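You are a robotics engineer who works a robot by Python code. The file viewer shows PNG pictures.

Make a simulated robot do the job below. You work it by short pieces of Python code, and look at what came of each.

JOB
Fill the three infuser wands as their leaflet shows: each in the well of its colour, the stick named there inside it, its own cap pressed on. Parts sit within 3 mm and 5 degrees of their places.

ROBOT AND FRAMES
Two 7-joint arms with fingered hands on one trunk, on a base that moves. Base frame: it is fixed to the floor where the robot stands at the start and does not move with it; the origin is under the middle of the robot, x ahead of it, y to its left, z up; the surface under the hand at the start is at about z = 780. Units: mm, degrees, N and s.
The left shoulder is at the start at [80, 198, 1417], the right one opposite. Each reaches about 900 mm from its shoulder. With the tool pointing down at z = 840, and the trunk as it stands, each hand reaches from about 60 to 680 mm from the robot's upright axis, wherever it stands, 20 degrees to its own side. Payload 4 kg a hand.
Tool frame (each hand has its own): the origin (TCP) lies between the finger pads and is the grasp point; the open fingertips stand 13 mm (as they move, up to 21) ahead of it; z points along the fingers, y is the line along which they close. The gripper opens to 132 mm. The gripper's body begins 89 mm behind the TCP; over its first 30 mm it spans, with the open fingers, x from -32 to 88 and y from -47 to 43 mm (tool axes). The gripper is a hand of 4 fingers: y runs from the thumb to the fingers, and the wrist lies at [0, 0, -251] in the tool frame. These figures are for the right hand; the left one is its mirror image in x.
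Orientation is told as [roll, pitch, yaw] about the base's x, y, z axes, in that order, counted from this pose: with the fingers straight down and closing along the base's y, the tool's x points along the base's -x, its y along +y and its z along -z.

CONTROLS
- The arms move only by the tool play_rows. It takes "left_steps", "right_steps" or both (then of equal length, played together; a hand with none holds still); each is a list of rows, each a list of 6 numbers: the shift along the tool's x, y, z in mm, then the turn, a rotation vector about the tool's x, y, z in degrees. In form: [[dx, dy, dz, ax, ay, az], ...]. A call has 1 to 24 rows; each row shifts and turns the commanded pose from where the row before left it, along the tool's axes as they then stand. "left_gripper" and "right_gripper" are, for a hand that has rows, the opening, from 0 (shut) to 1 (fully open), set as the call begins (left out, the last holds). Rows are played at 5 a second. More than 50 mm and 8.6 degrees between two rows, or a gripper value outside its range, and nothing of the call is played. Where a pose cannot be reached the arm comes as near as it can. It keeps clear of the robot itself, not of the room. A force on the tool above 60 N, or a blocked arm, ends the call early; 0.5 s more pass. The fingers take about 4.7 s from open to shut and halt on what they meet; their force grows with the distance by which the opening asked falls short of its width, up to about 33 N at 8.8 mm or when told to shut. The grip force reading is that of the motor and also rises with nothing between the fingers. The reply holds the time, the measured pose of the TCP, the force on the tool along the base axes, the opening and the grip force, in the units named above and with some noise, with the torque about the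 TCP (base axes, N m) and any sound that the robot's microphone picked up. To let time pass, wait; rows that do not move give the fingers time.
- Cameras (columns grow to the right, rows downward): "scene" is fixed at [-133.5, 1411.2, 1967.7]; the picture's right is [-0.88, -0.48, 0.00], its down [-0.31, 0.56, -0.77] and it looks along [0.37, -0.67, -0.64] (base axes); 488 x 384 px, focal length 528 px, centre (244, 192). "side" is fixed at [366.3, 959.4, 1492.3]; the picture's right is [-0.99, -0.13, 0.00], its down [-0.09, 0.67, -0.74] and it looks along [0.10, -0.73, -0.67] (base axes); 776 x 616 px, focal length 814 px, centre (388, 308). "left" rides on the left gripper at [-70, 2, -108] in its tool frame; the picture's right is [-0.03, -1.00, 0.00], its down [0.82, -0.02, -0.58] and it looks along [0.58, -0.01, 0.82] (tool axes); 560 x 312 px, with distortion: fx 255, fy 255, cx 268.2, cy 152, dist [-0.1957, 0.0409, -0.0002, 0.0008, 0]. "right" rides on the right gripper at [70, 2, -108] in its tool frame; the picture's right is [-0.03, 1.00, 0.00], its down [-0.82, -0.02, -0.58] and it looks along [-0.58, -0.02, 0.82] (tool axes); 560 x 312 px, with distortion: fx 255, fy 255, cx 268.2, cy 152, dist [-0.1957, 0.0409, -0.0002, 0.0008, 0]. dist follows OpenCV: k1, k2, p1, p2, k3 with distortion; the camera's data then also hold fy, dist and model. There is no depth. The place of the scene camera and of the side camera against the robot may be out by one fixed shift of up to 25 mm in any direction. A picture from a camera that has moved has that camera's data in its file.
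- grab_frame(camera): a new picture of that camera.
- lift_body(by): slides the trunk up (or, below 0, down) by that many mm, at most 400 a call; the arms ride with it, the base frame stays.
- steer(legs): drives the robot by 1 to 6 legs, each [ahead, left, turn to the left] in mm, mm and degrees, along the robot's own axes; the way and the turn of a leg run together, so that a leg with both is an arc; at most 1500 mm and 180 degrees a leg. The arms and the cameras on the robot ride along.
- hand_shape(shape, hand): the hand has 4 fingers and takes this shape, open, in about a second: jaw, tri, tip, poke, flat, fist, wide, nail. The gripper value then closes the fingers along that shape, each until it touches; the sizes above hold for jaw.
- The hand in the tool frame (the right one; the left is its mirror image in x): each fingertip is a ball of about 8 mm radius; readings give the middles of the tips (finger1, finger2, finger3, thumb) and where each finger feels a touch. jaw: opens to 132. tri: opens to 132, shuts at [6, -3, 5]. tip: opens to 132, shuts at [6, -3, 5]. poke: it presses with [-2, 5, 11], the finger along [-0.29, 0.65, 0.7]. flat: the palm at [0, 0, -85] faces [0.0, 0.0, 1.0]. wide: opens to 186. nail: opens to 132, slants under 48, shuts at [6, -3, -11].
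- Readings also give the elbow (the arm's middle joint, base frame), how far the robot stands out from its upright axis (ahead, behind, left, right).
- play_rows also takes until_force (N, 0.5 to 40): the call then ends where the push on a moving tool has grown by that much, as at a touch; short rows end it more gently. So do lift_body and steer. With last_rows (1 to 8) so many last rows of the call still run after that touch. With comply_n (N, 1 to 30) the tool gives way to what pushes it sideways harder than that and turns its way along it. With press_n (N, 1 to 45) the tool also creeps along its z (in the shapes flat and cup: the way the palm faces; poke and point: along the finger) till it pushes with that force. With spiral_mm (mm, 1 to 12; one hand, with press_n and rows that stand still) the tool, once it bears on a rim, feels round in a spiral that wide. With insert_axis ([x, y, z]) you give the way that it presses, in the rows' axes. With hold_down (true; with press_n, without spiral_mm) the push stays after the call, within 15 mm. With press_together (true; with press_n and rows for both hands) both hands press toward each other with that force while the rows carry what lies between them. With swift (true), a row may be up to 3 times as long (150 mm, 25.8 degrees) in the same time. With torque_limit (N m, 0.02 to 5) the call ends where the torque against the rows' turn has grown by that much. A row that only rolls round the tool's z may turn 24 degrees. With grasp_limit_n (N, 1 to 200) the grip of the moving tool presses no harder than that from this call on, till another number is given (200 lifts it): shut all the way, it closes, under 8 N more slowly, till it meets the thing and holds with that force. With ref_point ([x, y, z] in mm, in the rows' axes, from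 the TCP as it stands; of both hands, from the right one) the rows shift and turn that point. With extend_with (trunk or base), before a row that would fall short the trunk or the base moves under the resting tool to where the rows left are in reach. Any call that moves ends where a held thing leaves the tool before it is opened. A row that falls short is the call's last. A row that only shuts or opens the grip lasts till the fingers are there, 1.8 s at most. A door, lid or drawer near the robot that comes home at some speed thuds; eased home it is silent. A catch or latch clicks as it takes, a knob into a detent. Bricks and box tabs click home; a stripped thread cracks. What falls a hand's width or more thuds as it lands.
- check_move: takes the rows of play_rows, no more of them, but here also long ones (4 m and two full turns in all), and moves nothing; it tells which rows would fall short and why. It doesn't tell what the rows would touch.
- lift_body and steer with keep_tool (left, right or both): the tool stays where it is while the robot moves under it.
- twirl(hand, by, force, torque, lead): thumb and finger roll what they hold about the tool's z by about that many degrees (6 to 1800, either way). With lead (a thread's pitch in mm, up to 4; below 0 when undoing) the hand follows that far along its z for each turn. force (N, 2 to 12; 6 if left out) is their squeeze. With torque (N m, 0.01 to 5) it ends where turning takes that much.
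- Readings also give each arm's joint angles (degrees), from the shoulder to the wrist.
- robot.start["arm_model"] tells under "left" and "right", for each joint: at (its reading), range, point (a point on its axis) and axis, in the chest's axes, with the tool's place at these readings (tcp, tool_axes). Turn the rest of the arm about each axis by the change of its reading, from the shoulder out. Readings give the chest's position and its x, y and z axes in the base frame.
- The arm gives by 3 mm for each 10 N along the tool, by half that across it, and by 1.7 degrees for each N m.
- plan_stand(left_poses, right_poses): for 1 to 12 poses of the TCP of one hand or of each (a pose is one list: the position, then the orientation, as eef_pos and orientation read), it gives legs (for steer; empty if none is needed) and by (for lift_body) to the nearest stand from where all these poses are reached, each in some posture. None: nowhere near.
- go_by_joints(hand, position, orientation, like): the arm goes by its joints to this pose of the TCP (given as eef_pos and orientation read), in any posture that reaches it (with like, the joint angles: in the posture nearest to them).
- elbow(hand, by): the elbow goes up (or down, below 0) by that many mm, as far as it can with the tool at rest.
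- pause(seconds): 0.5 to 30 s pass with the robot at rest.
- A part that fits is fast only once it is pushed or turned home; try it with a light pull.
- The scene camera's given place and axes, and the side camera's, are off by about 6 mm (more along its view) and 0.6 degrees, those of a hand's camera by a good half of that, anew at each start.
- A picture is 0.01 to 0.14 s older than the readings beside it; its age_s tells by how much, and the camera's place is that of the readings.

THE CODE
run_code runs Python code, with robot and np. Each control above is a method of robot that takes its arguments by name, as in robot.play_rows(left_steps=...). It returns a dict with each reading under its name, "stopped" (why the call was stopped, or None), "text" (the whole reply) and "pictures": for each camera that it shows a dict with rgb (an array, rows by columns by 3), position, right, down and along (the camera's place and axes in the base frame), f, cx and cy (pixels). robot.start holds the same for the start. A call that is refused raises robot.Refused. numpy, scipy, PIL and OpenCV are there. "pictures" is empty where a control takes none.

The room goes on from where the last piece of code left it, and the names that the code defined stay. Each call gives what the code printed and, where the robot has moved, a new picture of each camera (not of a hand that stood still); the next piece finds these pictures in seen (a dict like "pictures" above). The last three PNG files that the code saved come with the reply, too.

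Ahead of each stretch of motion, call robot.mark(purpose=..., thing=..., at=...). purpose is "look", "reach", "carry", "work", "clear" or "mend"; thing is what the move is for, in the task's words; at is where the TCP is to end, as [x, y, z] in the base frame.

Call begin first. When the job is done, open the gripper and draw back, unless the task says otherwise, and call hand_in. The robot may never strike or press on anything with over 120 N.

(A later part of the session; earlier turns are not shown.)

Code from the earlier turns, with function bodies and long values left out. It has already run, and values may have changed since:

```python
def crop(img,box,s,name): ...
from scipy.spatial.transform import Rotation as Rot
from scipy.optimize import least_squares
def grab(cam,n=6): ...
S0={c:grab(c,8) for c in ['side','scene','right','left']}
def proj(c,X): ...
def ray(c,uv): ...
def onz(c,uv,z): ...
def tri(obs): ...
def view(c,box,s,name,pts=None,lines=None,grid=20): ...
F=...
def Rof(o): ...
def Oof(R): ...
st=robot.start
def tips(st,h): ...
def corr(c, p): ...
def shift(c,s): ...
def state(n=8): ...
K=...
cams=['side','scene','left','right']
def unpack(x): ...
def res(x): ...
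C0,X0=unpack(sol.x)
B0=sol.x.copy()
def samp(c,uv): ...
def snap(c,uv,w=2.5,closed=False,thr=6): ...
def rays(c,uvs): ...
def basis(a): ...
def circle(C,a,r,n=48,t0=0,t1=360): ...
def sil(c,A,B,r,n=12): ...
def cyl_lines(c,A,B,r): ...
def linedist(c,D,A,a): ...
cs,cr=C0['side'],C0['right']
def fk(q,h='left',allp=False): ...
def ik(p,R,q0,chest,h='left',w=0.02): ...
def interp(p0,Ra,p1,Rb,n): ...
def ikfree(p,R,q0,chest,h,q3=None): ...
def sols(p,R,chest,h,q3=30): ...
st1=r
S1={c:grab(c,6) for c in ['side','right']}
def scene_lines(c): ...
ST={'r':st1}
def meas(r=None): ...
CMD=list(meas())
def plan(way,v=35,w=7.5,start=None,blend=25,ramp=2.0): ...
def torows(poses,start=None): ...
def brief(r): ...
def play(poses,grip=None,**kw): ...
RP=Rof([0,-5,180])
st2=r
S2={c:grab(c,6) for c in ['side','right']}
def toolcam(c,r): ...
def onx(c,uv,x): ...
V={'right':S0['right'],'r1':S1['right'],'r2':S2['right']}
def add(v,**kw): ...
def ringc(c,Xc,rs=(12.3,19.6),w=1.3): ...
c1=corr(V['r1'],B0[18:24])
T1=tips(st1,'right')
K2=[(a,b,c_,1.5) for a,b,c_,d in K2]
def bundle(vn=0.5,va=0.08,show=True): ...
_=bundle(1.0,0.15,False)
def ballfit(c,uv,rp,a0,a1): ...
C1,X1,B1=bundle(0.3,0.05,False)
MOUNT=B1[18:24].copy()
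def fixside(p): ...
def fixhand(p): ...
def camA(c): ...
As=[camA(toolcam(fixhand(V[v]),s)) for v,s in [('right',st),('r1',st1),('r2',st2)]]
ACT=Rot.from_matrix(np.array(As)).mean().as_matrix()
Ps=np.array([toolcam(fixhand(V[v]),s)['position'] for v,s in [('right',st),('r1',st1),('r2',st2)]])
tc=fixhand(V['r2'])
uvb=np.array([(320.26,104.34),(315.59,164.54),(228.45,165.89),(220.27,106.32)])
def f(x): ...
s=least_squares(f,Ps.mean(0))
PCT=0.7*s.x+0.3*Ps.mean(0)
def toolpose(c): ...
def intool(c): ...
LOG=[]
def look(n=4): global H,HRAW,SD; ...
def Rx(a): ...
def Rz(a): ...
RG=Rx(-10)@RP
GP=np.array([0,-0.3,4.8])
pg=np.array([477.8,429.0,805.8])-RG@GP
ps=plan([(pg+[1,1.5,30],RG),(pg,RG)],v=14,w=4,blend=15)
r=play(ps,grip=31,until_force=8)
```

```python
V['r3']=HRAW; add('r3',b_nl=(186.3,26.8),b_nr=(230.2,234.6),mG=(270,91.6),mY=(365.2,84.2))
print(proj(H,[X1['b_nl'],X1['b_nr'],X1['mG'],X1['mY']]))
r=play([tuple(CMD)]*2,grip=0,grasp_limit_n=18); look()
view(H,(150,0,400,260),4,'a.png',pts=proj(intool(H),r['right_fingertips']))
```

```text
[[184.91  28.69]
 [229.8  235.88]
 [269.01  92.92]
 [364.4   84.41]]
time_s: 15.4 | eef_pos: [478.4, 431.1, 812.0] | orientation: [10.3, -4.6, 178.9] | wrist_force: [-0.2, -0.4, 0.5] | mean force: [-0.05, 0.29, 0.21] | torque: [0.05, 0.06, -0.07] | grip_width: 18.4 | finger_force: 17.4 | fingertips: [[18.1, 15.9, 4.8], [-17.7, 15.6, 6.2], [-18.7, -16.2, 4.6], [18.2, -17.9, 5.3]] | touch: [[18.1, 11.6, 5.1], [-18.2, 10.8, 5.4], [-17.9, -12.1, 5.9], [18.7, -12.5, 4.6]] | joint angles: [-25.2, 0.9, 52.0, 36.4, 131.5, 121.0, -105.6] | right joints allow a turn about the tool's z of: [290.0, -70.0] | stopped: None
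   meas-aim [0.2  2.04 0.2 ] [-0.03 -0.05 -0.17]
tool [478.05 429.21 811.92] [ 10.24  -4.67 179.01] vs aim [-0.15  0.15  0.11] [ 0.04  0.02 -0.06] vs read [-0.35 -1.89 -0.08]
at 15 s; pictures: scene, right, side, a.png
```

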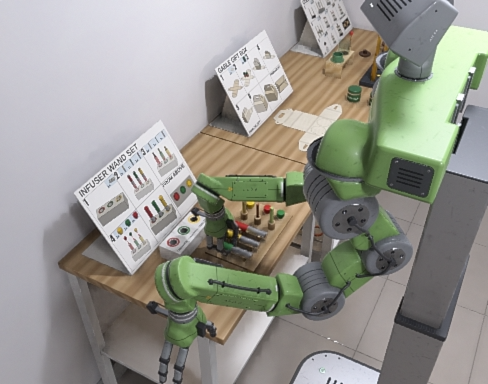

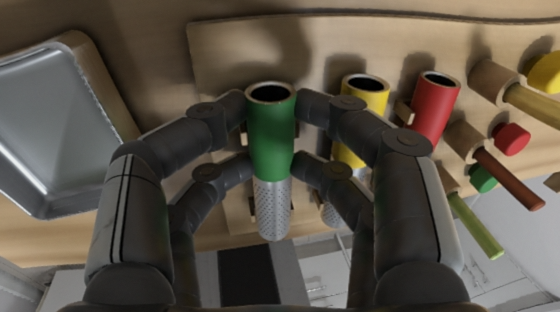

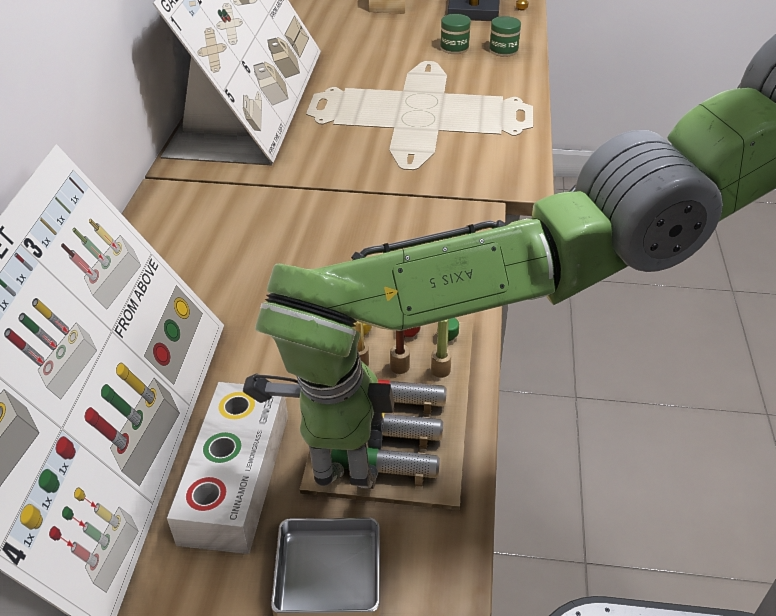

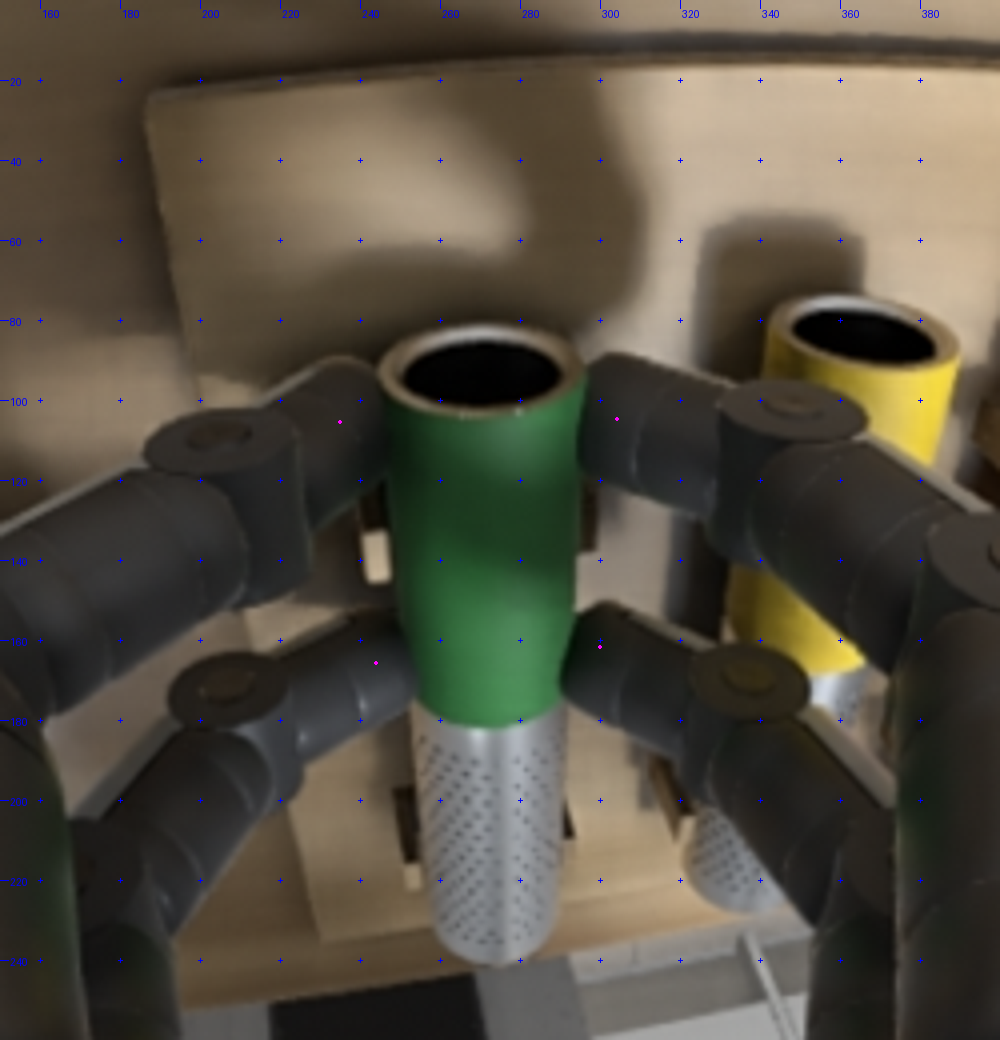

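```python
LW=115.5
p,R=CMD
WM=R.T@(X1['mG']-p); WA=R.T@np.array([1.,0,0])
def upright(WA,yaw):
    R=Rz(yaw)@Rof([0,85,180]); a=R@WA
    v=np.cross(a,[0,0,1]); return Rot.from_rotvec(v/np.linalg.norm(v)*np.arccos(a[2])).as_matrix()@R
def rmix(A,B,t): return A@Rot.from_rotvec(Rot.from_matrix(A.T@B).as_rotvec()*t).as_matrix()
def carry_plan(well,yaw=0,h=10):
    p,R=CMD; Ru=upright(WA,yaw); pe=well+[0,0,LW+h]-Ru@WM
    mid=p+(pe-p)*.42; mid[2]=935
    ps=plan([(p+[0,0,50],R),(mid,rmix(R,Ru,.45)),(pe+[0,0,18],Ru),(pe,Ru)],v=22,w=6,blend=[20,50,12],ramp=2.5)
    return ps
def simulate(ps):
    q=np.array(ST['r']['right_joint angles']); chest=np.array(ST['r']['chest position'])
    for p,R in ps:
        q,e=ik(p,R,q,chest,'right'); print(p.round(0),'end',(p+R@(WM-LW*WA)).round(0),q.round(0),round(e,1))
ps=carry_plan(X1['wG']); print(len(ps)); simulate(ps)
print(robot.check_move(right_steps=torows(ps[:24]))['text'])
```

```text
20
[478. 429. 819.] end [387. 429. 813.] [ -25.    2.   53.   36.  131.  122. -107.] 0.0
[478. 429. 834.] end [387. 429. 828.] [ -25.    1.   56.   35.  129.  125. -109.] 0.0
[479. 429. 855.] end [389. 429. 847.] [ -26.   -2.   60.   36.  127.  128. -111.] 0.0
[487. 431. 873.] end [397. 430. 857.] [ -26.   -6.   63.   41.  126.  127. -110.] 0.0
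[494. 432. 884.] end [407. 430. 859.] [ -27.  -10.   65.   47.  126.  123. -107.] 0.0
[502. 433. 894.] end [417. 431. 860.] [ -28.  -14.   65.   53.  126.  118. -104.] 0.0
[510. 435. 904.] end [429. 432. 862.] [ -29.  -17.   65.   58.  127.  113. -100.] 0.0
[518. 436. 913.] end [442. 433. 863.] [-30. -20.  64.  63. 127. 108. -97.] 0.0
[526. 437. 921.] end [455. 434. 863.] [-31. -22.  62.  67. 128. 101. -92.] 0.0
[534. 439. 927.] end [470. 436. 863.] [-32. -24.  61.  71. 128.  95. -88.] 0.0
[543. 440. 932.] end [485. 437. 862.] [-32. -25.  58.  74. 128.  87. -83.] 0.0
[551. 441. 937.] end [500. 439. 861.] [-33. -26.  55.  76. 127.  80. -77.] 0.0
[560. 443. 940.] end [517. 440. 859.] [-33. -26.  52.  77. 126.  72. -71.] 0.0
[568. 444. 942.] end [534. 442. 858.] [-34. -26.  49.  78. 123.  64. -64.] 0.0
[577. 446. 944.] end [551. 444. 857.] [-34. -25.  45.  78. 119.  57. -56.] 0.0
[586. 447. 946.] end [569. 446. 856.] [-34. -23.  40.  78. 113.  50. -47.] 0.0
[595. 449. 948.] end [587. 448. 857.] [-33. -20.  35.  78. 105.  44. -35.] 0.0
[603. 450. 948.] end [605. 451. 857.] [-33. -16.  28.  77.  93.  39. -21.] 0.0
[608. 451. 939.] end [614. 452. 848.] [-32. -12.  23.  76.  83.  37. -10.] 0.0
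[608. 451. 932.] end [614. 452. 841.] [-32. -11.  21.  75.  82.  37.  -8.] 0.0
every row is in reach
right fingertips at the last pose, as now bent (base frame): [[615.0, 437.0, 949.0], [612.0, 437.0, 914.0], [612.0, 469.0, 914.0], [615.0, 470.0, 950.0]]
at 15 s; pictures: scene, side
```

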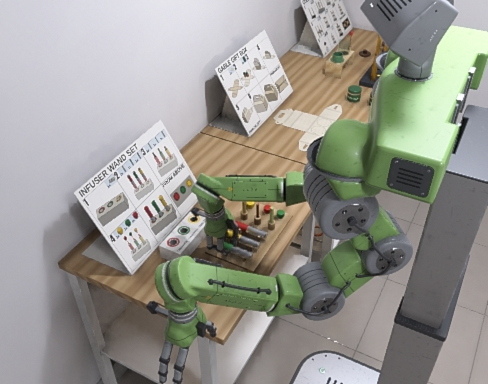

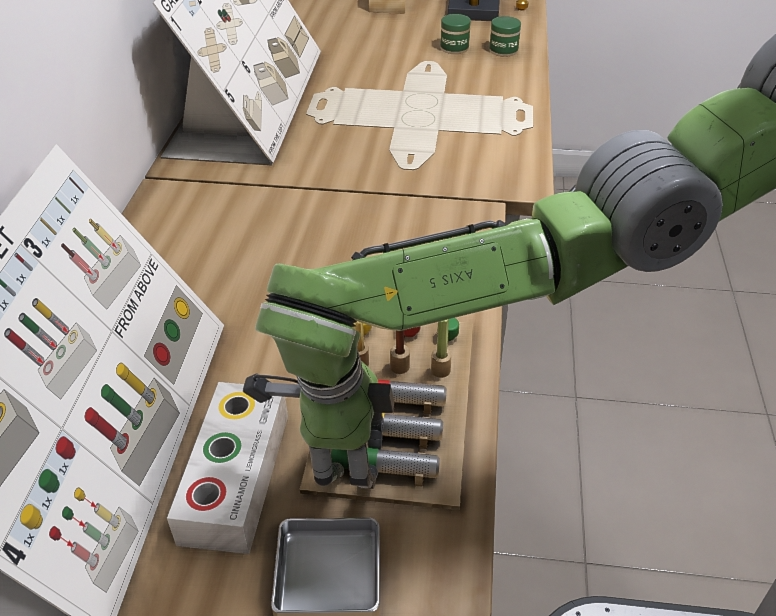

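```python
robot.mark(purpose='carry',thing='green infuser wand',at=[608,451,882])
r=play(ps); look(6)
def wandlines(c):
    p,R=CMD; m=p+R@WM; a=R@WA
    return cyl_lines(c,m,m-a*(LW-3),11.8)+[proj(c,circle(m-a*49.3,a,11.8)),proj(c,circle(m-a*LW,a,9))]
def ringlines(c): return [proj(c,circle(X1[k],[0,0,1],rr)) for rr in (12.3,19.6) for k in ['wY','wG','wR']]
view(H,(150,60,400,312),5,'a.png',lines=wandlines(H)+ringlines(H))
view(SD,(150,320,300,520),6,'b.png',lines=wandlines(SD)+ringlines(SD))
```

```text
time_s: 19.8 | eef_pos: [608.1, 454.0, 932.1] | orientation: [-3.4, 85.2, 176.6] | wrist_force: [-0.5, 0.3, -0.3] | torque: [-0.02, 0.0, 0.0] | grip_width: 18.2 | finger_force: 17.9 | fingertips: [[18.1, 15.9, 4.8], [-17.6, 13.2, 3.6], [-17.9, -14.7, 4.6], [18.6, -17.0, 5.1]] | touch: [[18.3, 11.3, 5.0], [-17.5, 9.6, 9.6], [-17.2, -9.4, 9.7], [18.9, -12.0, 4.4]] | joint angles: [-32.4, -11.7, 21.1, 75.5, 81.2, 37.9, -7.5] | right joints allow a turn about the tool's z of: [180.0, -200.0] | stopped: None
   meas-aim [ 0.17  3.05 -0.18] [ 0.14  0.02 -0.01]
tool [608.42 451.48 931.99] [ -3.73  85.19 176.28] vs aim [ 0.48  0.52 -0.28] [ 0.17  0.03 -0.  ] vs read [ 0.32 -2.52 -0.11]
at 20 s; pictures: scene, right, side, a.png, b.png
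```

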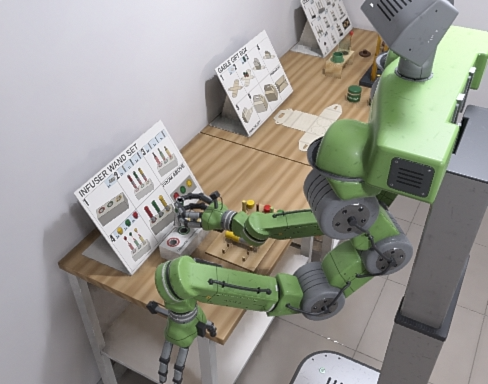

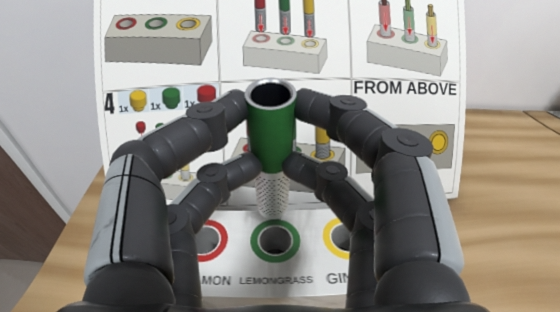

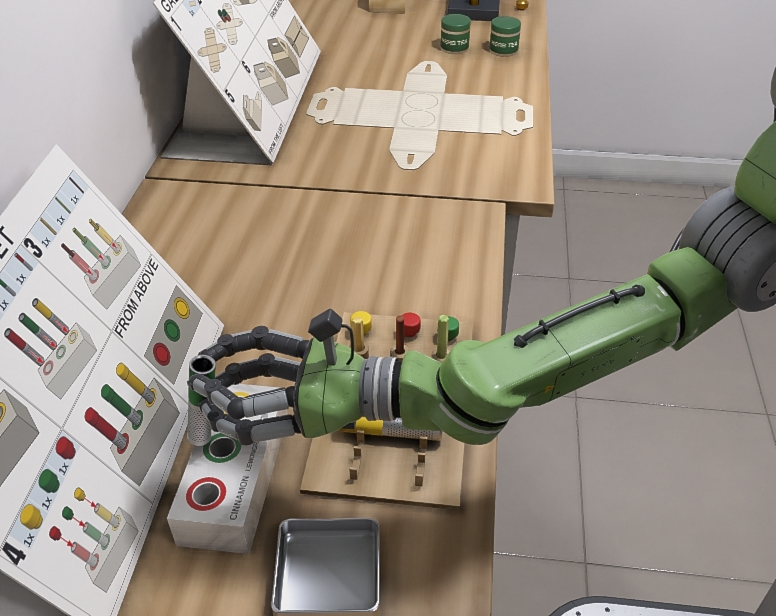

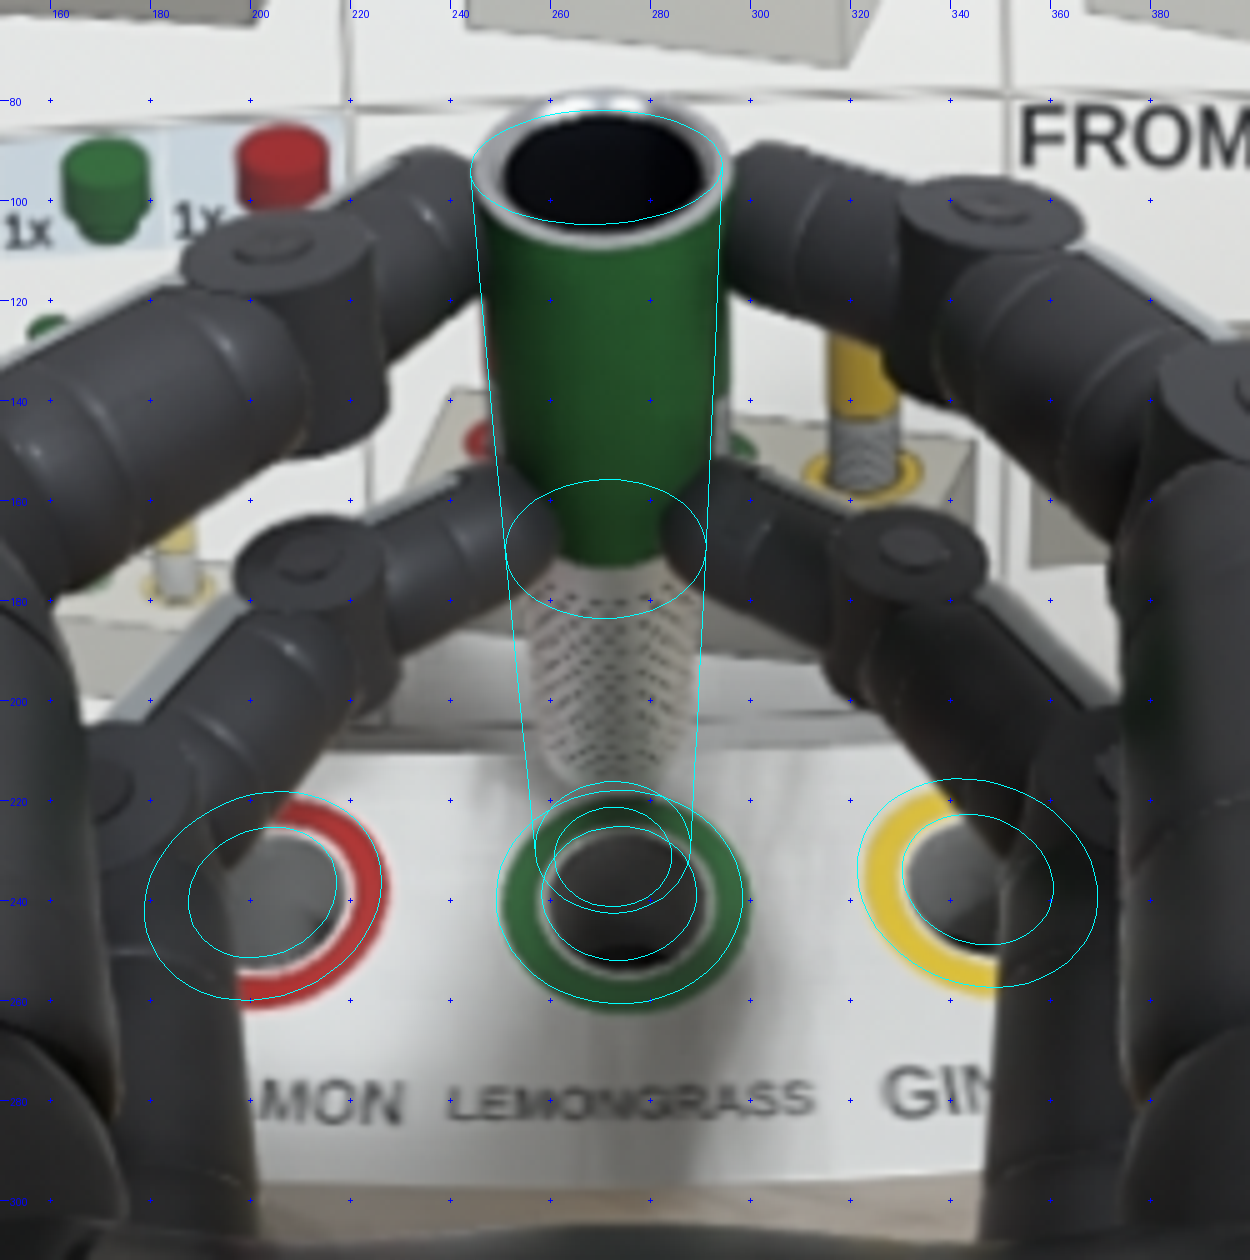

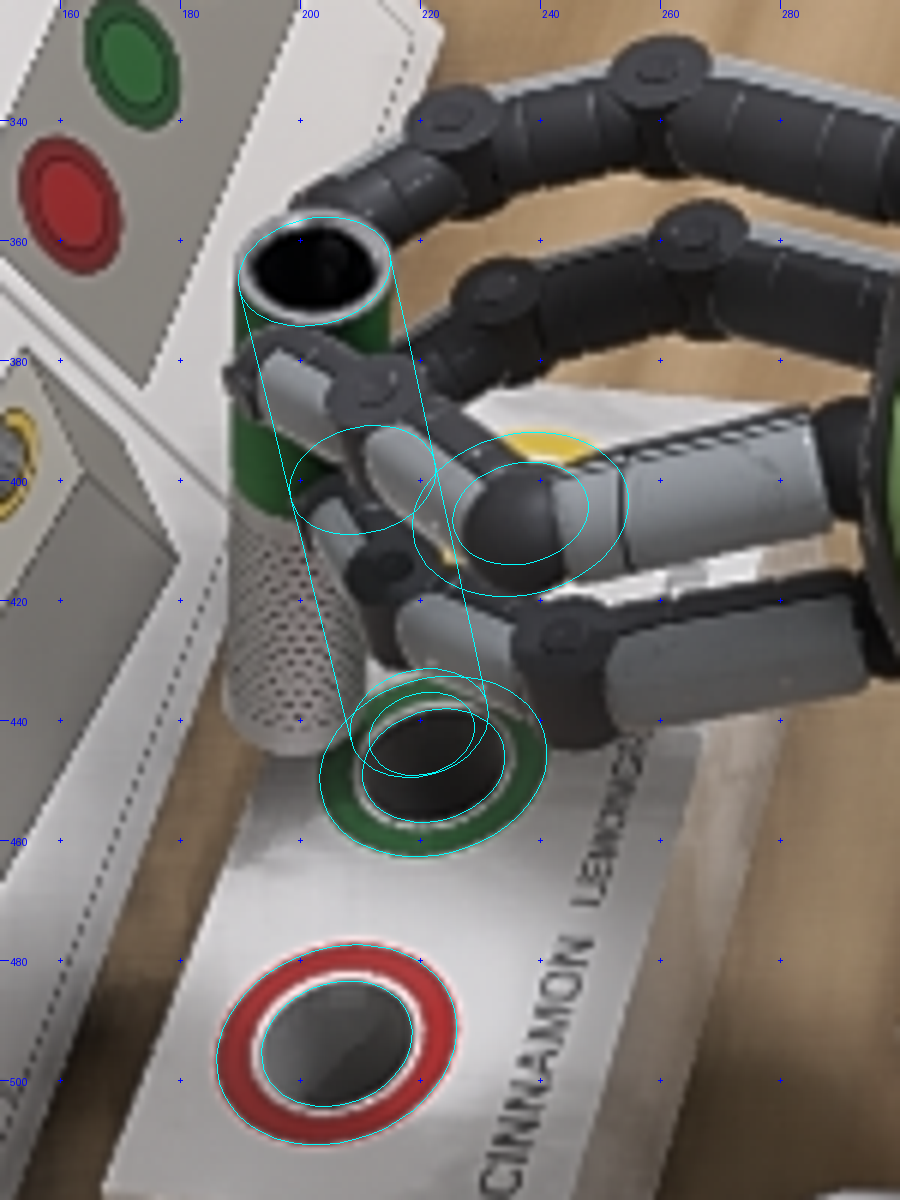

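```python
V['r4']=HRAW
o=ringc(H,onz(H,(275,240.5),831.4),w=2); print(o); F['wG']['r4']=proj(H,o[:,:3].mean(0))[0]
def arcfit(c,cen,r0,t0,t1,w=2.5):
    cen=np.array(cen,float)
    for it in range(2):
        t=np.radians(np.linspace(t0,t1,30))
        p=snap(c,proj(c,cen+r0*np.stack([np.cos(t),np.sin(t),0*t],1)),w)
        Q=np.array([onz(c,u,cen[2]) for u in p])[:,:2]
        cen[:2]=least_squares(lambda x:np.linalg.norm(Q-x,axis=1)-r0,cen[:2],loss='soft_l1',f_scale=.2).x
    return cen
d=o[1,:3]-X1['wG']
for k,t0,t1 in [('wR',-165,-15),('wY',25,165)]:
    cc=arcfit(H,X1[k]+d,o[1,3],t0,t1,1.8); print(k,cc); F[k]['r4']=proj(H,cc)[0]
oldM=MOUNT.copy()
def recal(show=False):
    global C1,X1,B1,MOUNT,ACT,PCT,H,SD
    p,R=toolpose(fixhand(HRAW))
    C1,X1,B1=bundle(0.4,0.06,show); MOUNT=B1[18:24].copy()
    H=fixhand(HRAW); SD=fixside(SD); ACT=R.T@camA(H); PCT=R.T@(H['position']-p); print('PCT',PCT)
recal(True)
```

```text
[[612.27 450.66 831.4   12.3 ]
 [612.52 450.73 831.4   19.75]]
wR [612.46 508.53 831.39]
wY [612.56 392.95 831.39]
cost 23.524946404059214 mount [-1.57  0.26  0.55  0.32  0.01 -0.12] [0.52 0.86 0.46 0.17 0.09 0.08]
[[ 0.01 -0.02 -0.09  0.01 -0.    0.01]
 [-0.14 -0.1   0.02  0.01 -0.02  0.01]
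 [ 0.48 -0.02 -0.05  0.    0.04 -0.01]
 [-0.04  0.25 -0.03 -0.02  0.   -0.01]
 [-0.21 -0.07  0.15  0.01 -0.02  0.  ]]
b_nl [531.95 463.91 787.06] [0.43 0.43 0.75] [ 0.   0.2 -1.4 -0.5 -0.3 -0.4  0.   0.2  0.  -0.3 -0.1  0.2]
b_nr [362.88 463.39 787.04] [0.65 0.54 0.75] [-0.1  0.5 -0.1  0.1  0.1 -0.2  0.2  0.   0.1  0.5]
b_fl [532.34 184.82 787.05] [0.8  0.84 0.75] [ 0.1 -0.   0.   0.1]
b_fr [363.23 183.42 787.05] [0.88 1.36 0.76] [-0.2 -0.1  0.1 -0.4 -0.2  0.2]
capY [503.9  217.18 810.83] [0.53 0.71 0.72] [-0.  -0.3 -0.3 -0.  -0.1  0.1 -0.2  0.2 -0.4 -0.1]
capR [441.85 212.52 810.81] [0.64 0.8  0.73] [-0.1 -0.   0.4 -0.6  0.3 -0.2]
capG [393.38 214.08 810.82] [0.69 0.99 0.73] [ 0.2  0.4  0.5 -0.6 -0.2 -0.2  2.1 -0.4]
stY [497.72 274.46 861.5 ] [0.5  0.69 0.77] [-0.2 -0.2  0.   0.2 -0.3  1.  -0.3 -0.1 -0.3  0.1]
stR [448.08 274.09 868.47] [0.46 0.63 0.71] [-0.1  0.2  0.  -0.2  0.1  0.   0.2  0.1]
stG [397.99 273.84 875.46] [0.57 0.75 0.9 ] [ 0.2 -0.1 -0.   0.2 -0.2  0.4]
wY [614.09 393.33 830.32] [0.56 0.52 0.71] [ 0.  -0.1  0.1  0.  -0.1 -0. ]
wG [613.95 451.3  830.34] [0.53 0.4  0.69] [ 0.   0.   0.   0.  -0.   0.3 -0.1 -0.2 -0.1 -0. ]
wR [613.97 509.24 830.35] [0.53 0.39 0.69] [-0.1  0.1 -0.  -0.   0.1 -0.  -0.  -0.1  0.1  0. ]
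st_nr [567.89 541.06 830.32] [0.6  0.52 0.71] [-0.2 -0.1  0.   0.3  0.5 -0.3  0.1  0.2]
st_nl [643.93 540.81 830.33] [0.88 0.79 0.71] [ 0.1  0.1 -0.3 -0.5]
st_fl [644.37 362.01 830.33] [0.91 1.   0.71] [-0.1 -0.   0.2  0.2]
st_fr [568.12 361.93 830.33] [0.8  1.   0.71] [-0.1 -0.1  0.1  0.3]
st_nrb [567.9  541.1  782.51] [0.61 0.53 1.21] [ 0.2 -0.2  0.2 -0.3 -0.5  0.1  0.1  0. ]
mG [502.58 428.69 805.03] [0.43 0.42 0.68] [-0.1  0.1 -0.1 -0.2  0.2  0.2 -0.3  0.1  0.   0.1]
mY [502.52 379.4  805.07] [0.46 0.5  0.68] [ 0.1  0.3  0.   0.4 -0.1 -0.3 -0.  -0.4]
mR [502.69 329.61 805.03] [0.47 0.59 0.68] [ 0.2  0.   0.1 -0.1  0.2  0.1  0.3 -0. ]
PCT [  69.59   -0.43 -108.17]
at 20 s; pictures: none, as the robot has not moved
```

```python
def circ_res(c,D,Cc,a,r):
    # distance of rays to a 3D circle
    Pn=circle(Cc,a,r,721)-c['position']; dist=np.linalg.norm(np.array(Cc)-c['position'])
    U=Pn/np.linalg.norm(Pn,axis=1)[:,None]; j=(D@U[:-1].T).argmax(1)
    n=np.cross(U[j],U[j+1]); n/=np.linalg.norm(n,axis=1)[:,None]
    return (D*n).sum(1)*dist
def axis_of(x): a=np.array([x[0],x[1],1.]); return a/np.linalg.norm(a)
def fit_wand(m,b,segH=((8,28),(75,108)),segS=((60,108),),free_r=True,show=True):
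    a=(m-b)/np.linalg.norm(m-b); x=np.r_[m,a[:2]/a[2],11.85,9.2]
    for w in (3,2,1.3):
        m,a=x[:3],axis_of(x[3:5]); ob=[];oc=[];pts={0:[],1:[]}
        for i,(c,segs) in enumerate([(H,segH),(SD,segS)]):
            for s0,s1 in segs:
                for L in sil(c,m-a*s0,m-a*s1,x[5],14):
                    p=snap(c,proj(c,L),w,thr=4)
                    if len(p): ob.append((c,rays(c,p))); pts[i]+=list(p)
            p=snap(c,proj(c,circle(m,a,x[6]))[:-1],min(w,1.8),True,thr=20); oc.append((c,rays(c,p))); pts[i]+=list(p)
        def f(x):
            m,a=x[:3],axis_of(x[3:5])
            return np.concatenate([linedist(c,D,m,a)-x[5] for c,D in ob]+[circ_res(c,D,m,a,x[6]) for c,D in oc])
        s=least_squares(f,x,loss='soft_l1',f_scale=.15,x_scale=[1,1,1,.01,.01,1,1]); x=s.x
    m,a=x[:3],axis_of(x[3:5]); print('mouth',m,'tilt',np.degrees(np.arctan(x[3:5])),'r',x[5:],'end',m-a*LW,'rms',np.median(np.abs(s.fun)))
    if show:
        for i,(c,nm,sc) in enumerate([(H,'a.png',5),(SD,'b.png',8)]):
            L=cyl_lines(c,m,m-a*(LW-3),x[5])+[proj(c,circle(m-a*49.3,a,x[5])),proj(c,circle(m-a*LW,a,9))]
            al=np.vstack(L); lo=(al.min(0)-22).astype(int); hi=(al.max(0)+22).astype(int)
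            view(c,(*lo,*hi),sc,nm,lines=L+ringlines(c),pts=pts[i])
    return m,a
m,e=tri([(H,(270.6,94.5)),(SD,(202.2,364.4))]); print(m,e)
b,e=tri([(H,(272.3,209)),(SD,(199,438))]); print(b,e,np.linalg.norm(m-b))
m,a=fit_wand(m,b)
p,R=CMD; print(R.T@(m-p),R.T@a,WM,WA)
```

```text
[614.68 451.64 955.89] [array([ 0.59, -0.82]), array([0.14, 0.48])]
[635.91 452.59 843.28] [array([ 0.38, -1.04]), array([0.61, 0.62])] 114.58879390600498
mouth [614.48 451.81 955.79] tilt [-11.09  -0.41] r [12.03  9.26] end [636.71 452.61 842.45] rms 0.16420800589017448
[24.22 -0.46  4.05] [ 0.96  0.   -0.27] [25.05 -0.97  4.01] [ 1.   -0.   -0.08]
at 20 s; pictures: a.png, b.png
```

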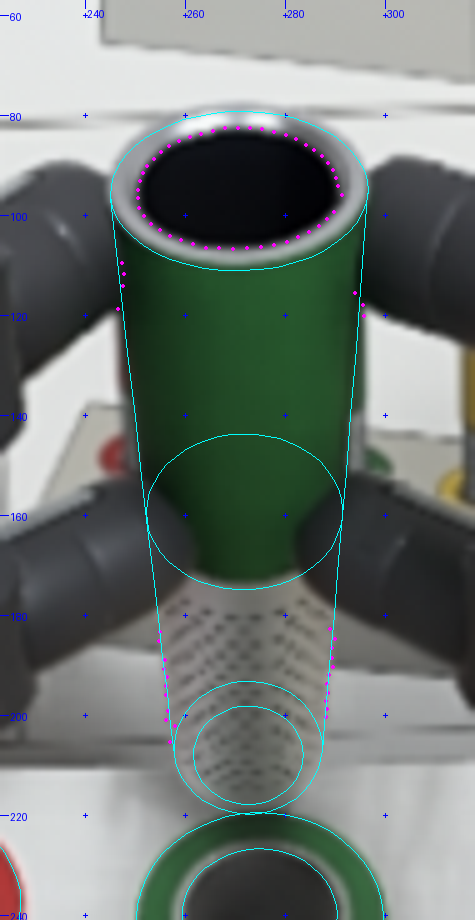

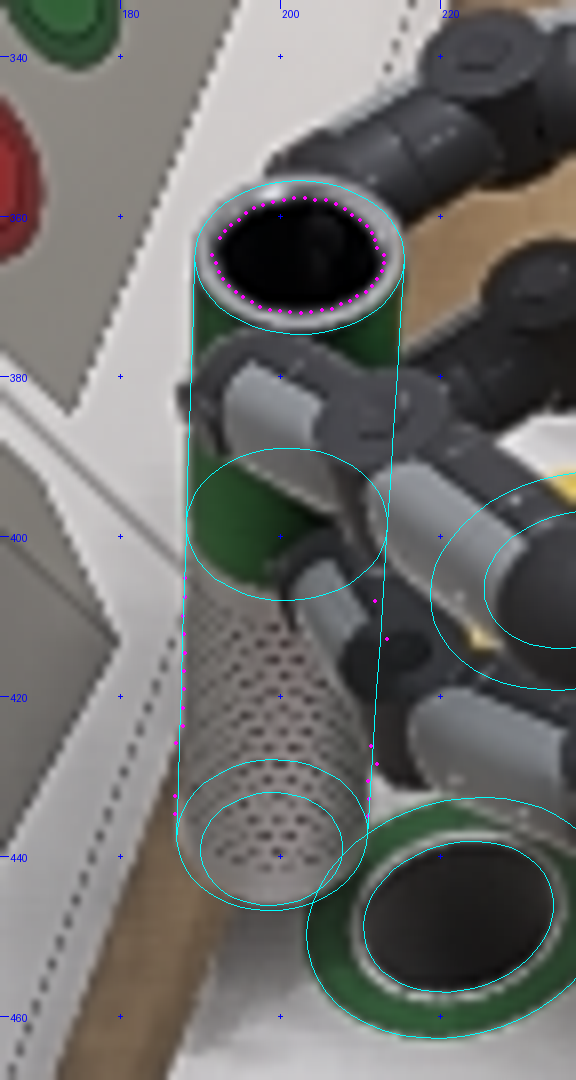

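```python
LW=115.0
def align_to(m,a,target_end):
    global WM,WA
    p,R=CMD; WM=R.T@(m-p); WA=R.T@a
    v=np.cross(a,[0,0,1]); Ru=Rot.from_rotvec(v/np.linalg.norm(v)*np.arccos(a[2])).as_matrix()@R
    return np.array(target_end)+[0,0,LW]-Ru@WM,Ru
def refit(**kw):
    p,R=CMD; m=p+R@WM; m,a=fit_wand(m,m-LW*(R@WA),**kw); print('in tool',R.T@(m-p),np.degrees(np.arcsin(R.T@a))[1:],'was',WM,np.degrees(np.arcsin(WA))[1:]); return m,a
ps=plan([align_to(m,a,X1['wG']+[0,0,4])],v=10,w=4)
r=play(ps); look(6); m,a=refit()
```

```text
time_s: 21.1 | eef_pos: [602.5, 451.2, 925.9] | orientation: [0.3, 73.9, -179.7] | wrist_force: [0.3, 0.0, -1.1] | torque: [0.0, -0.01, 0.0] | grip_width: 18.2 | finger_force: 17.9 | fingertips: [[18.1, 15.9, 4.8], [-17.6, 13.2, 3.6], [-17.9, -14.7, 4.6], [18.6, -17.0, 5.1]] | touch: [[18.0, 11.5, 4.6], [-17.7, 10.2, 9.4], [-16.4, -10.1, 9.8], [19.2, -12.4, 5.4]] | joint angles: [-31.9, -18.5, 34.5, 74.6, 108.1, 41.9, -35.2] | right joints allow a turn about the tool's z of: [210.0, -180.0] | stopped: None
   meas-aim [-0.92  0.39 -1.25] [0.01 0.21 0.03]
tool [604.57 451.16 926.18] [   0.57   73.9  -179.53] vs aim [ 1.15  0.35 -0.97] [-0.06  0.21 -0.06] vs read [ 2.07 -0.04  0.28]
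mouth [614.4  451.59 949.17] tilt [-0.01 -0.03] r [12.11  9.27] end [614.43 451.66 834.17] rms 0.21593243745384136
in tool [24.81 -0.38  3.07] [  0.19 -16.11] was [24.22 -0.46  4.05] [  0.1  -15.89]
at 21 s; pictures: scene, right, side, a.png, b.png
```

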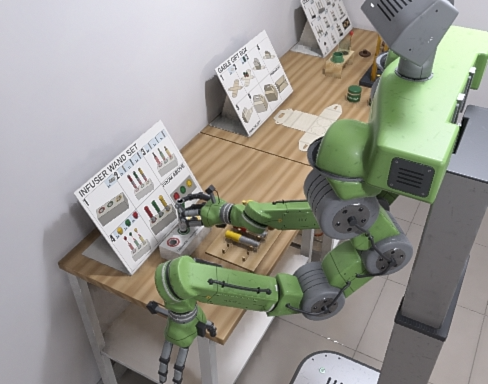

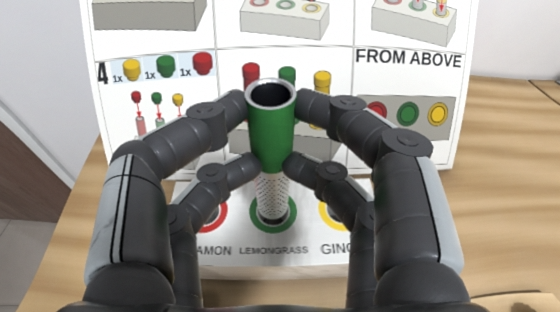

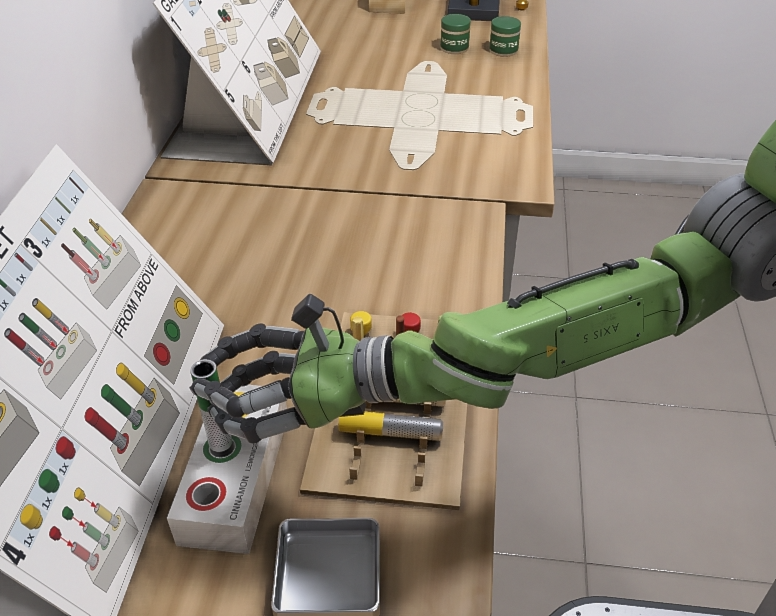

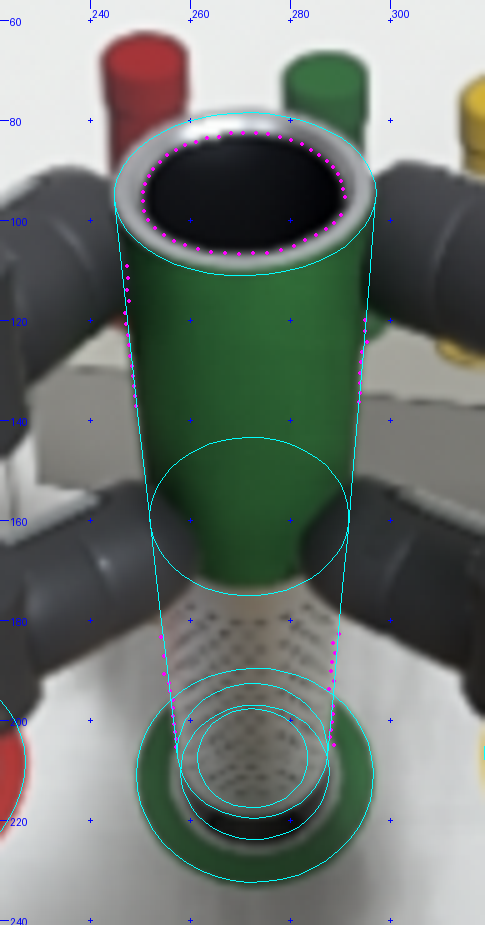

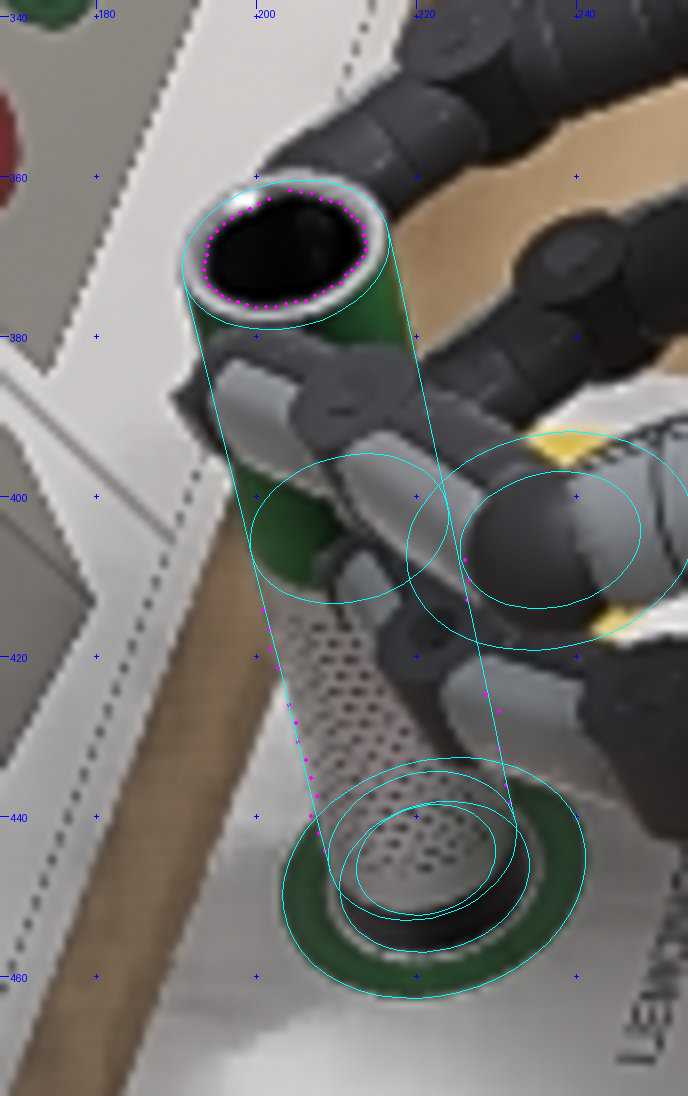

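```python
def insert(m,a,well,depth=46,f=6):
    A=align_to(m,a,well+[0,0,0]); B=(A[0]-[0,0,depth],A[1])
    return play(plan([A,B],v=5,w=2,blend=1,ramp=1),until_force=f)
r=insert(m,a,X1['wG']); look(4); m,a=refit(segH=((8,28),),segS=((52,72),))
```

```text
time_s: 24.1 | eef_pos: [603.1, 452.2, 883.1] | orientation: [0.2, 74.1, -179.7] | wrist_force: [0.6, 0.0, 1.2] | torque: [-0.03, 0.02, 0.01] | grip_width: 17.8 | finger_force: 17.9 | fingertips: [[18.1, 15.9, 4.8], [-17.6, 13.2, 3.6], [-17.9, -14.7, 4.6], [18.6, -17.0, 5.1]] | touch: [[18.2, 11.4, 4.8], [-16.2, 10.2, 11.3], [-16.4, -10.2, 10.9], [19.2, -11.7, 3.4]] | joint angles: [-31.9, -14.0, 27.1, 70.6, 99.7, 38.4, -23.1] | right joints allow a turn about the tool's z of: [200.0, -190.0] | stopped in row 11 (right hand): the force on the tool changed by as much as was asked; the commanded pose now lies on the row's line, as far along as the tool got | stopped: stopped in row 11 (right hand): the force on the tool changed by as much as was asked; the commanded pose now lies on the row's line, as far along as the tool got
   meas-aim [-1.01  1.35  6.75] [ 0.14 -0.21  0.19]
tool [603.26 450.34 883.24] [ -0.2   74.07 179.74] vs aim [ 0.16 -1.86  0.14] [ 0.11  0.03 -0.18] vs read [ 0.16 -1.86  0.14]
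mouth [613.84 450.65 905.85] tilt [-0.19 -0.73] r [12.23  9.34] end [614.22 452.12 790.86] rms 0.1605532024578391
in tool [24.65 -0.35  3.97] [  0.68 -16.12] was [24.81 -0.38  3.07] [  0.19 -16.11]
at 24 s; pictures: scene, right, side, a.png, b.png
```

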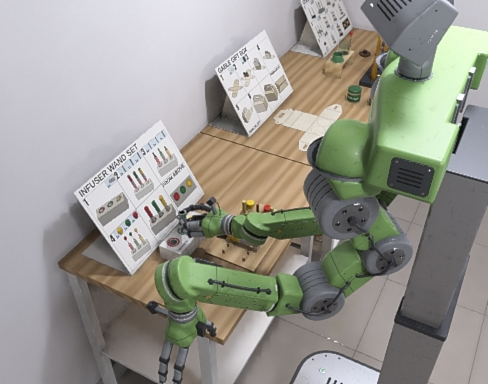

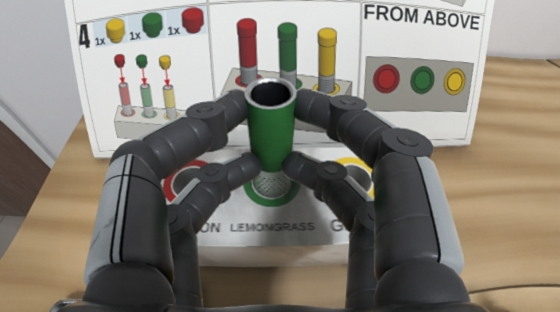

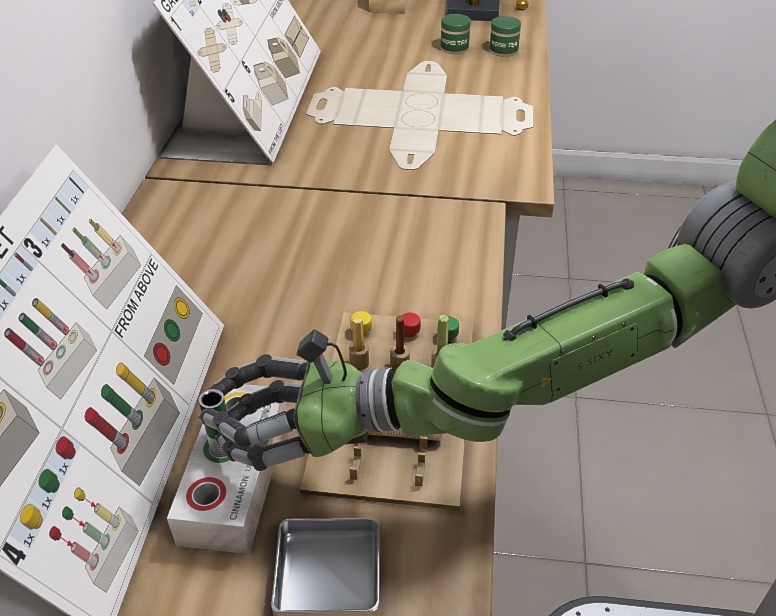

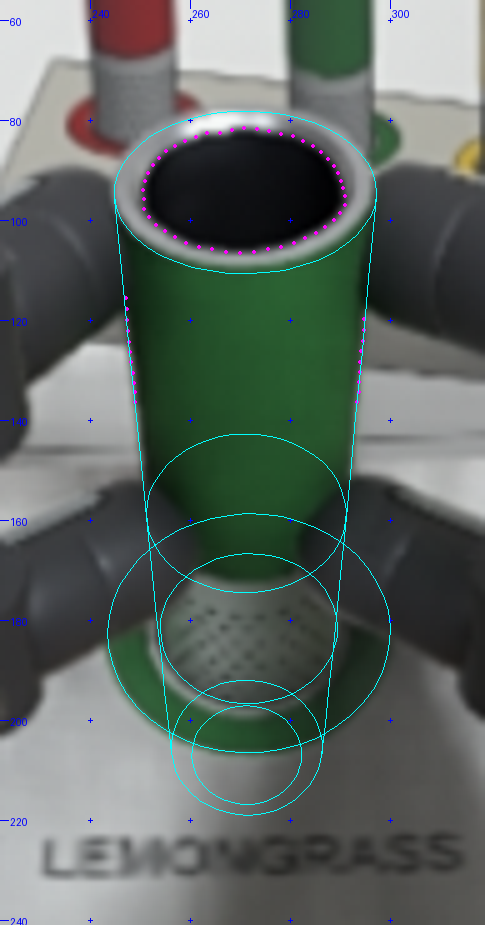

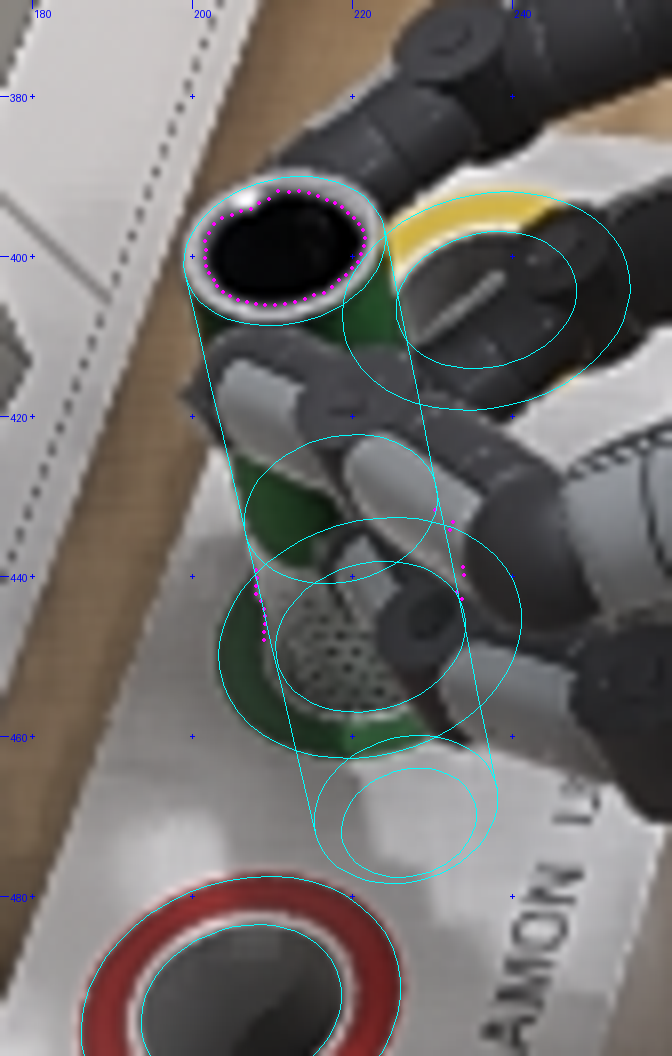

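```python
MOUTH={'G':m.copy()}
def grasp_pose(k,roll):
    RG=Rx(-roll)@RP
    return X1['m'+k]-[24.8,0,0]-RG@np.array([0,-0.4,4.4]),RG
def release_and_next(k,name,prev,roll,grip=32):
    p,R=CMD
    robot.mark(purpose='clear',thing=prev,at=(p+[-38,0,10]).round(0).tolist())
    play([(p,R)],grip=grip)
    pg,RG=grasp_pose(k,roll); up=-RG[:,2]*[1,.3,1]
    ps=plan([(p+[-42,0,10],R),(pg+up*60,RG),(pg+up*28,RG)],v=25,w=7,blend=[15,20],ramp=2.5)
    simulate(ps)
    robot.mark(purpose='reach',thing=name,at=pg.round(0).tolist())
    return ps
ps=release_and_next('Y','yellow infuser wand','green infuser wand',10)
if ST['r']['right_grip_width']>29:
    r=play(ps); look(4)
    print(proj(H,[X1['mY'],X1['mR']]))
    view(H,(150,0,400,260),4,'a.png',lines=sum([cyl_lines(H,X1[k],X1[k]-[112,0,0],12) for k in('mY','mR')],[]))
```

```text
time_s: 25.2 | eef_pos: [603.2, 452.4, 881.5] | orientation: [0.2, 74.1, -179.7] | wrist_force: [0.0, 0.1, 1.2] | mean force: [-0.18, 0.0, 0.43] | torque: [0.0, 0.04, 0.0] | grip_width: 32.2 | finger_force: 0.0 | fingertips: [[17.9, 23.1, 6.0], [-18.0, 23.6, 5.2], [-18.3, -23.1, 5.5], [18.5, -23.9, 4.6]] | joint angles: [-31.9, -13.9, 26.9, 70.5, 99.3, 38.4, -22.6] | right joints allow a turn about the tool's z of: [200.0, -190.0] | stopped: None
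   meas-aim [-0.06  2.06 -1.74] [-0.11 -0.03  0.18]
[596. 450. 885.] end [606. 451. 793.] [-33. -15.  28.  71. 100.  39. -24.] 0.0
[579. 450. 889.] end [589. 451. 797.] [-34. -18.  29.  74. 100.  41. -25.] 0.0
[559. 447. 891.] end [562. 447. 799.] [-35. -23.  34.  77. 108.  46. -35.] 0.0
[550. 441. 890.] end [543. 440. 798.] [-35. -26.  40.  78. 118.  52. -48.] 0.0
[544. 435. 888.] end [526. 433. 797.] [-34. -28.  44.  78. 125.  60. -59.] 0.0
[537. 430. 886.] end [509. 427. 798.] [-32. -28.  48.  77. 129.  68. -68.] 0.0
[531. 424. 883.] end [492. 420. 799.] [-31. -28.  52.  75. 132.  77. -77.] 0.0
[524. 418. 881.] end [476. 414. 802.] [-29. -27.  55.  73. 133.  85. -84.] 0.0
[518. 413. 879.] end [461. 408. 807.] [-28. -25.  58.  69. 133.  94. -90.] 0.0
[511. 407. 877.] end [446. 402. 812.] [-26. -23.  61.  64. 132. 102. -97.] 0.0
[504. 401. 875.] end [432. 396. 817.] [ -24.  -19.   63.   59.  131.  110. -102.] 0.0
[498. 395. 873.] end [419. 391. 824.] [ -23.  -16.   64.   52.  129.  117. -108.] 0.0
[491. 390. 870.] end [408. 385. 830.] [ -21.  -11.   65.   45.  127.  124. -113.] 0.0
[484. 384. 861.] end [396. 380. 832.] [ -20.   -6.   64.   38.  126.  129. -117.] 0.0
[481. 382. 845.] end [393. 378. 817.] [ -20.   -5.   61.   37.  127.  127. -116.] 0.0
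[481. 381. 837.] end [392. 377. 810.] [ -20.   -4.   60.   37.  128.  126. -115.] 0.0
time_s: 28.9 | eef_pos: [479.6, 382.2, 835.4] | orientation: [10.3, -5.0, 179.2] | wrist_force: [0.1, 0.3, -0.6] | torque: [0.03, -0.04, 0.01] | grip_width: 32.2 | finger_force: 0.1 | fingertips: [[17.9, 23.1, 6.0], [-17.8, 23.8, 5.6], [-18.3, -23.1, 5.5], [18.5, -23.9, 4.6]] | joint angles: [-19.4, -5.8, 60.2, 38.3, 127.8, 125.6, -115.0] | right joints allow a turn about the tool's z of: [300.0, -60.0] | stopped: None
   meas-aim [-0.94  0.98 -1.52] [-0.26  0.08  0.09]
tool [479.45 380.58 836.45] [ 10.28  -4.97 179.12] vs aim [-1.09 -0.65 -0.47] [-0.24  0.05  0.02] vs read [-0.15 -1.62  1.05]
[[263.27  74.68]
 [347.06  68.17]]
at 29 s; pictures: scene, right, side, a.png
```

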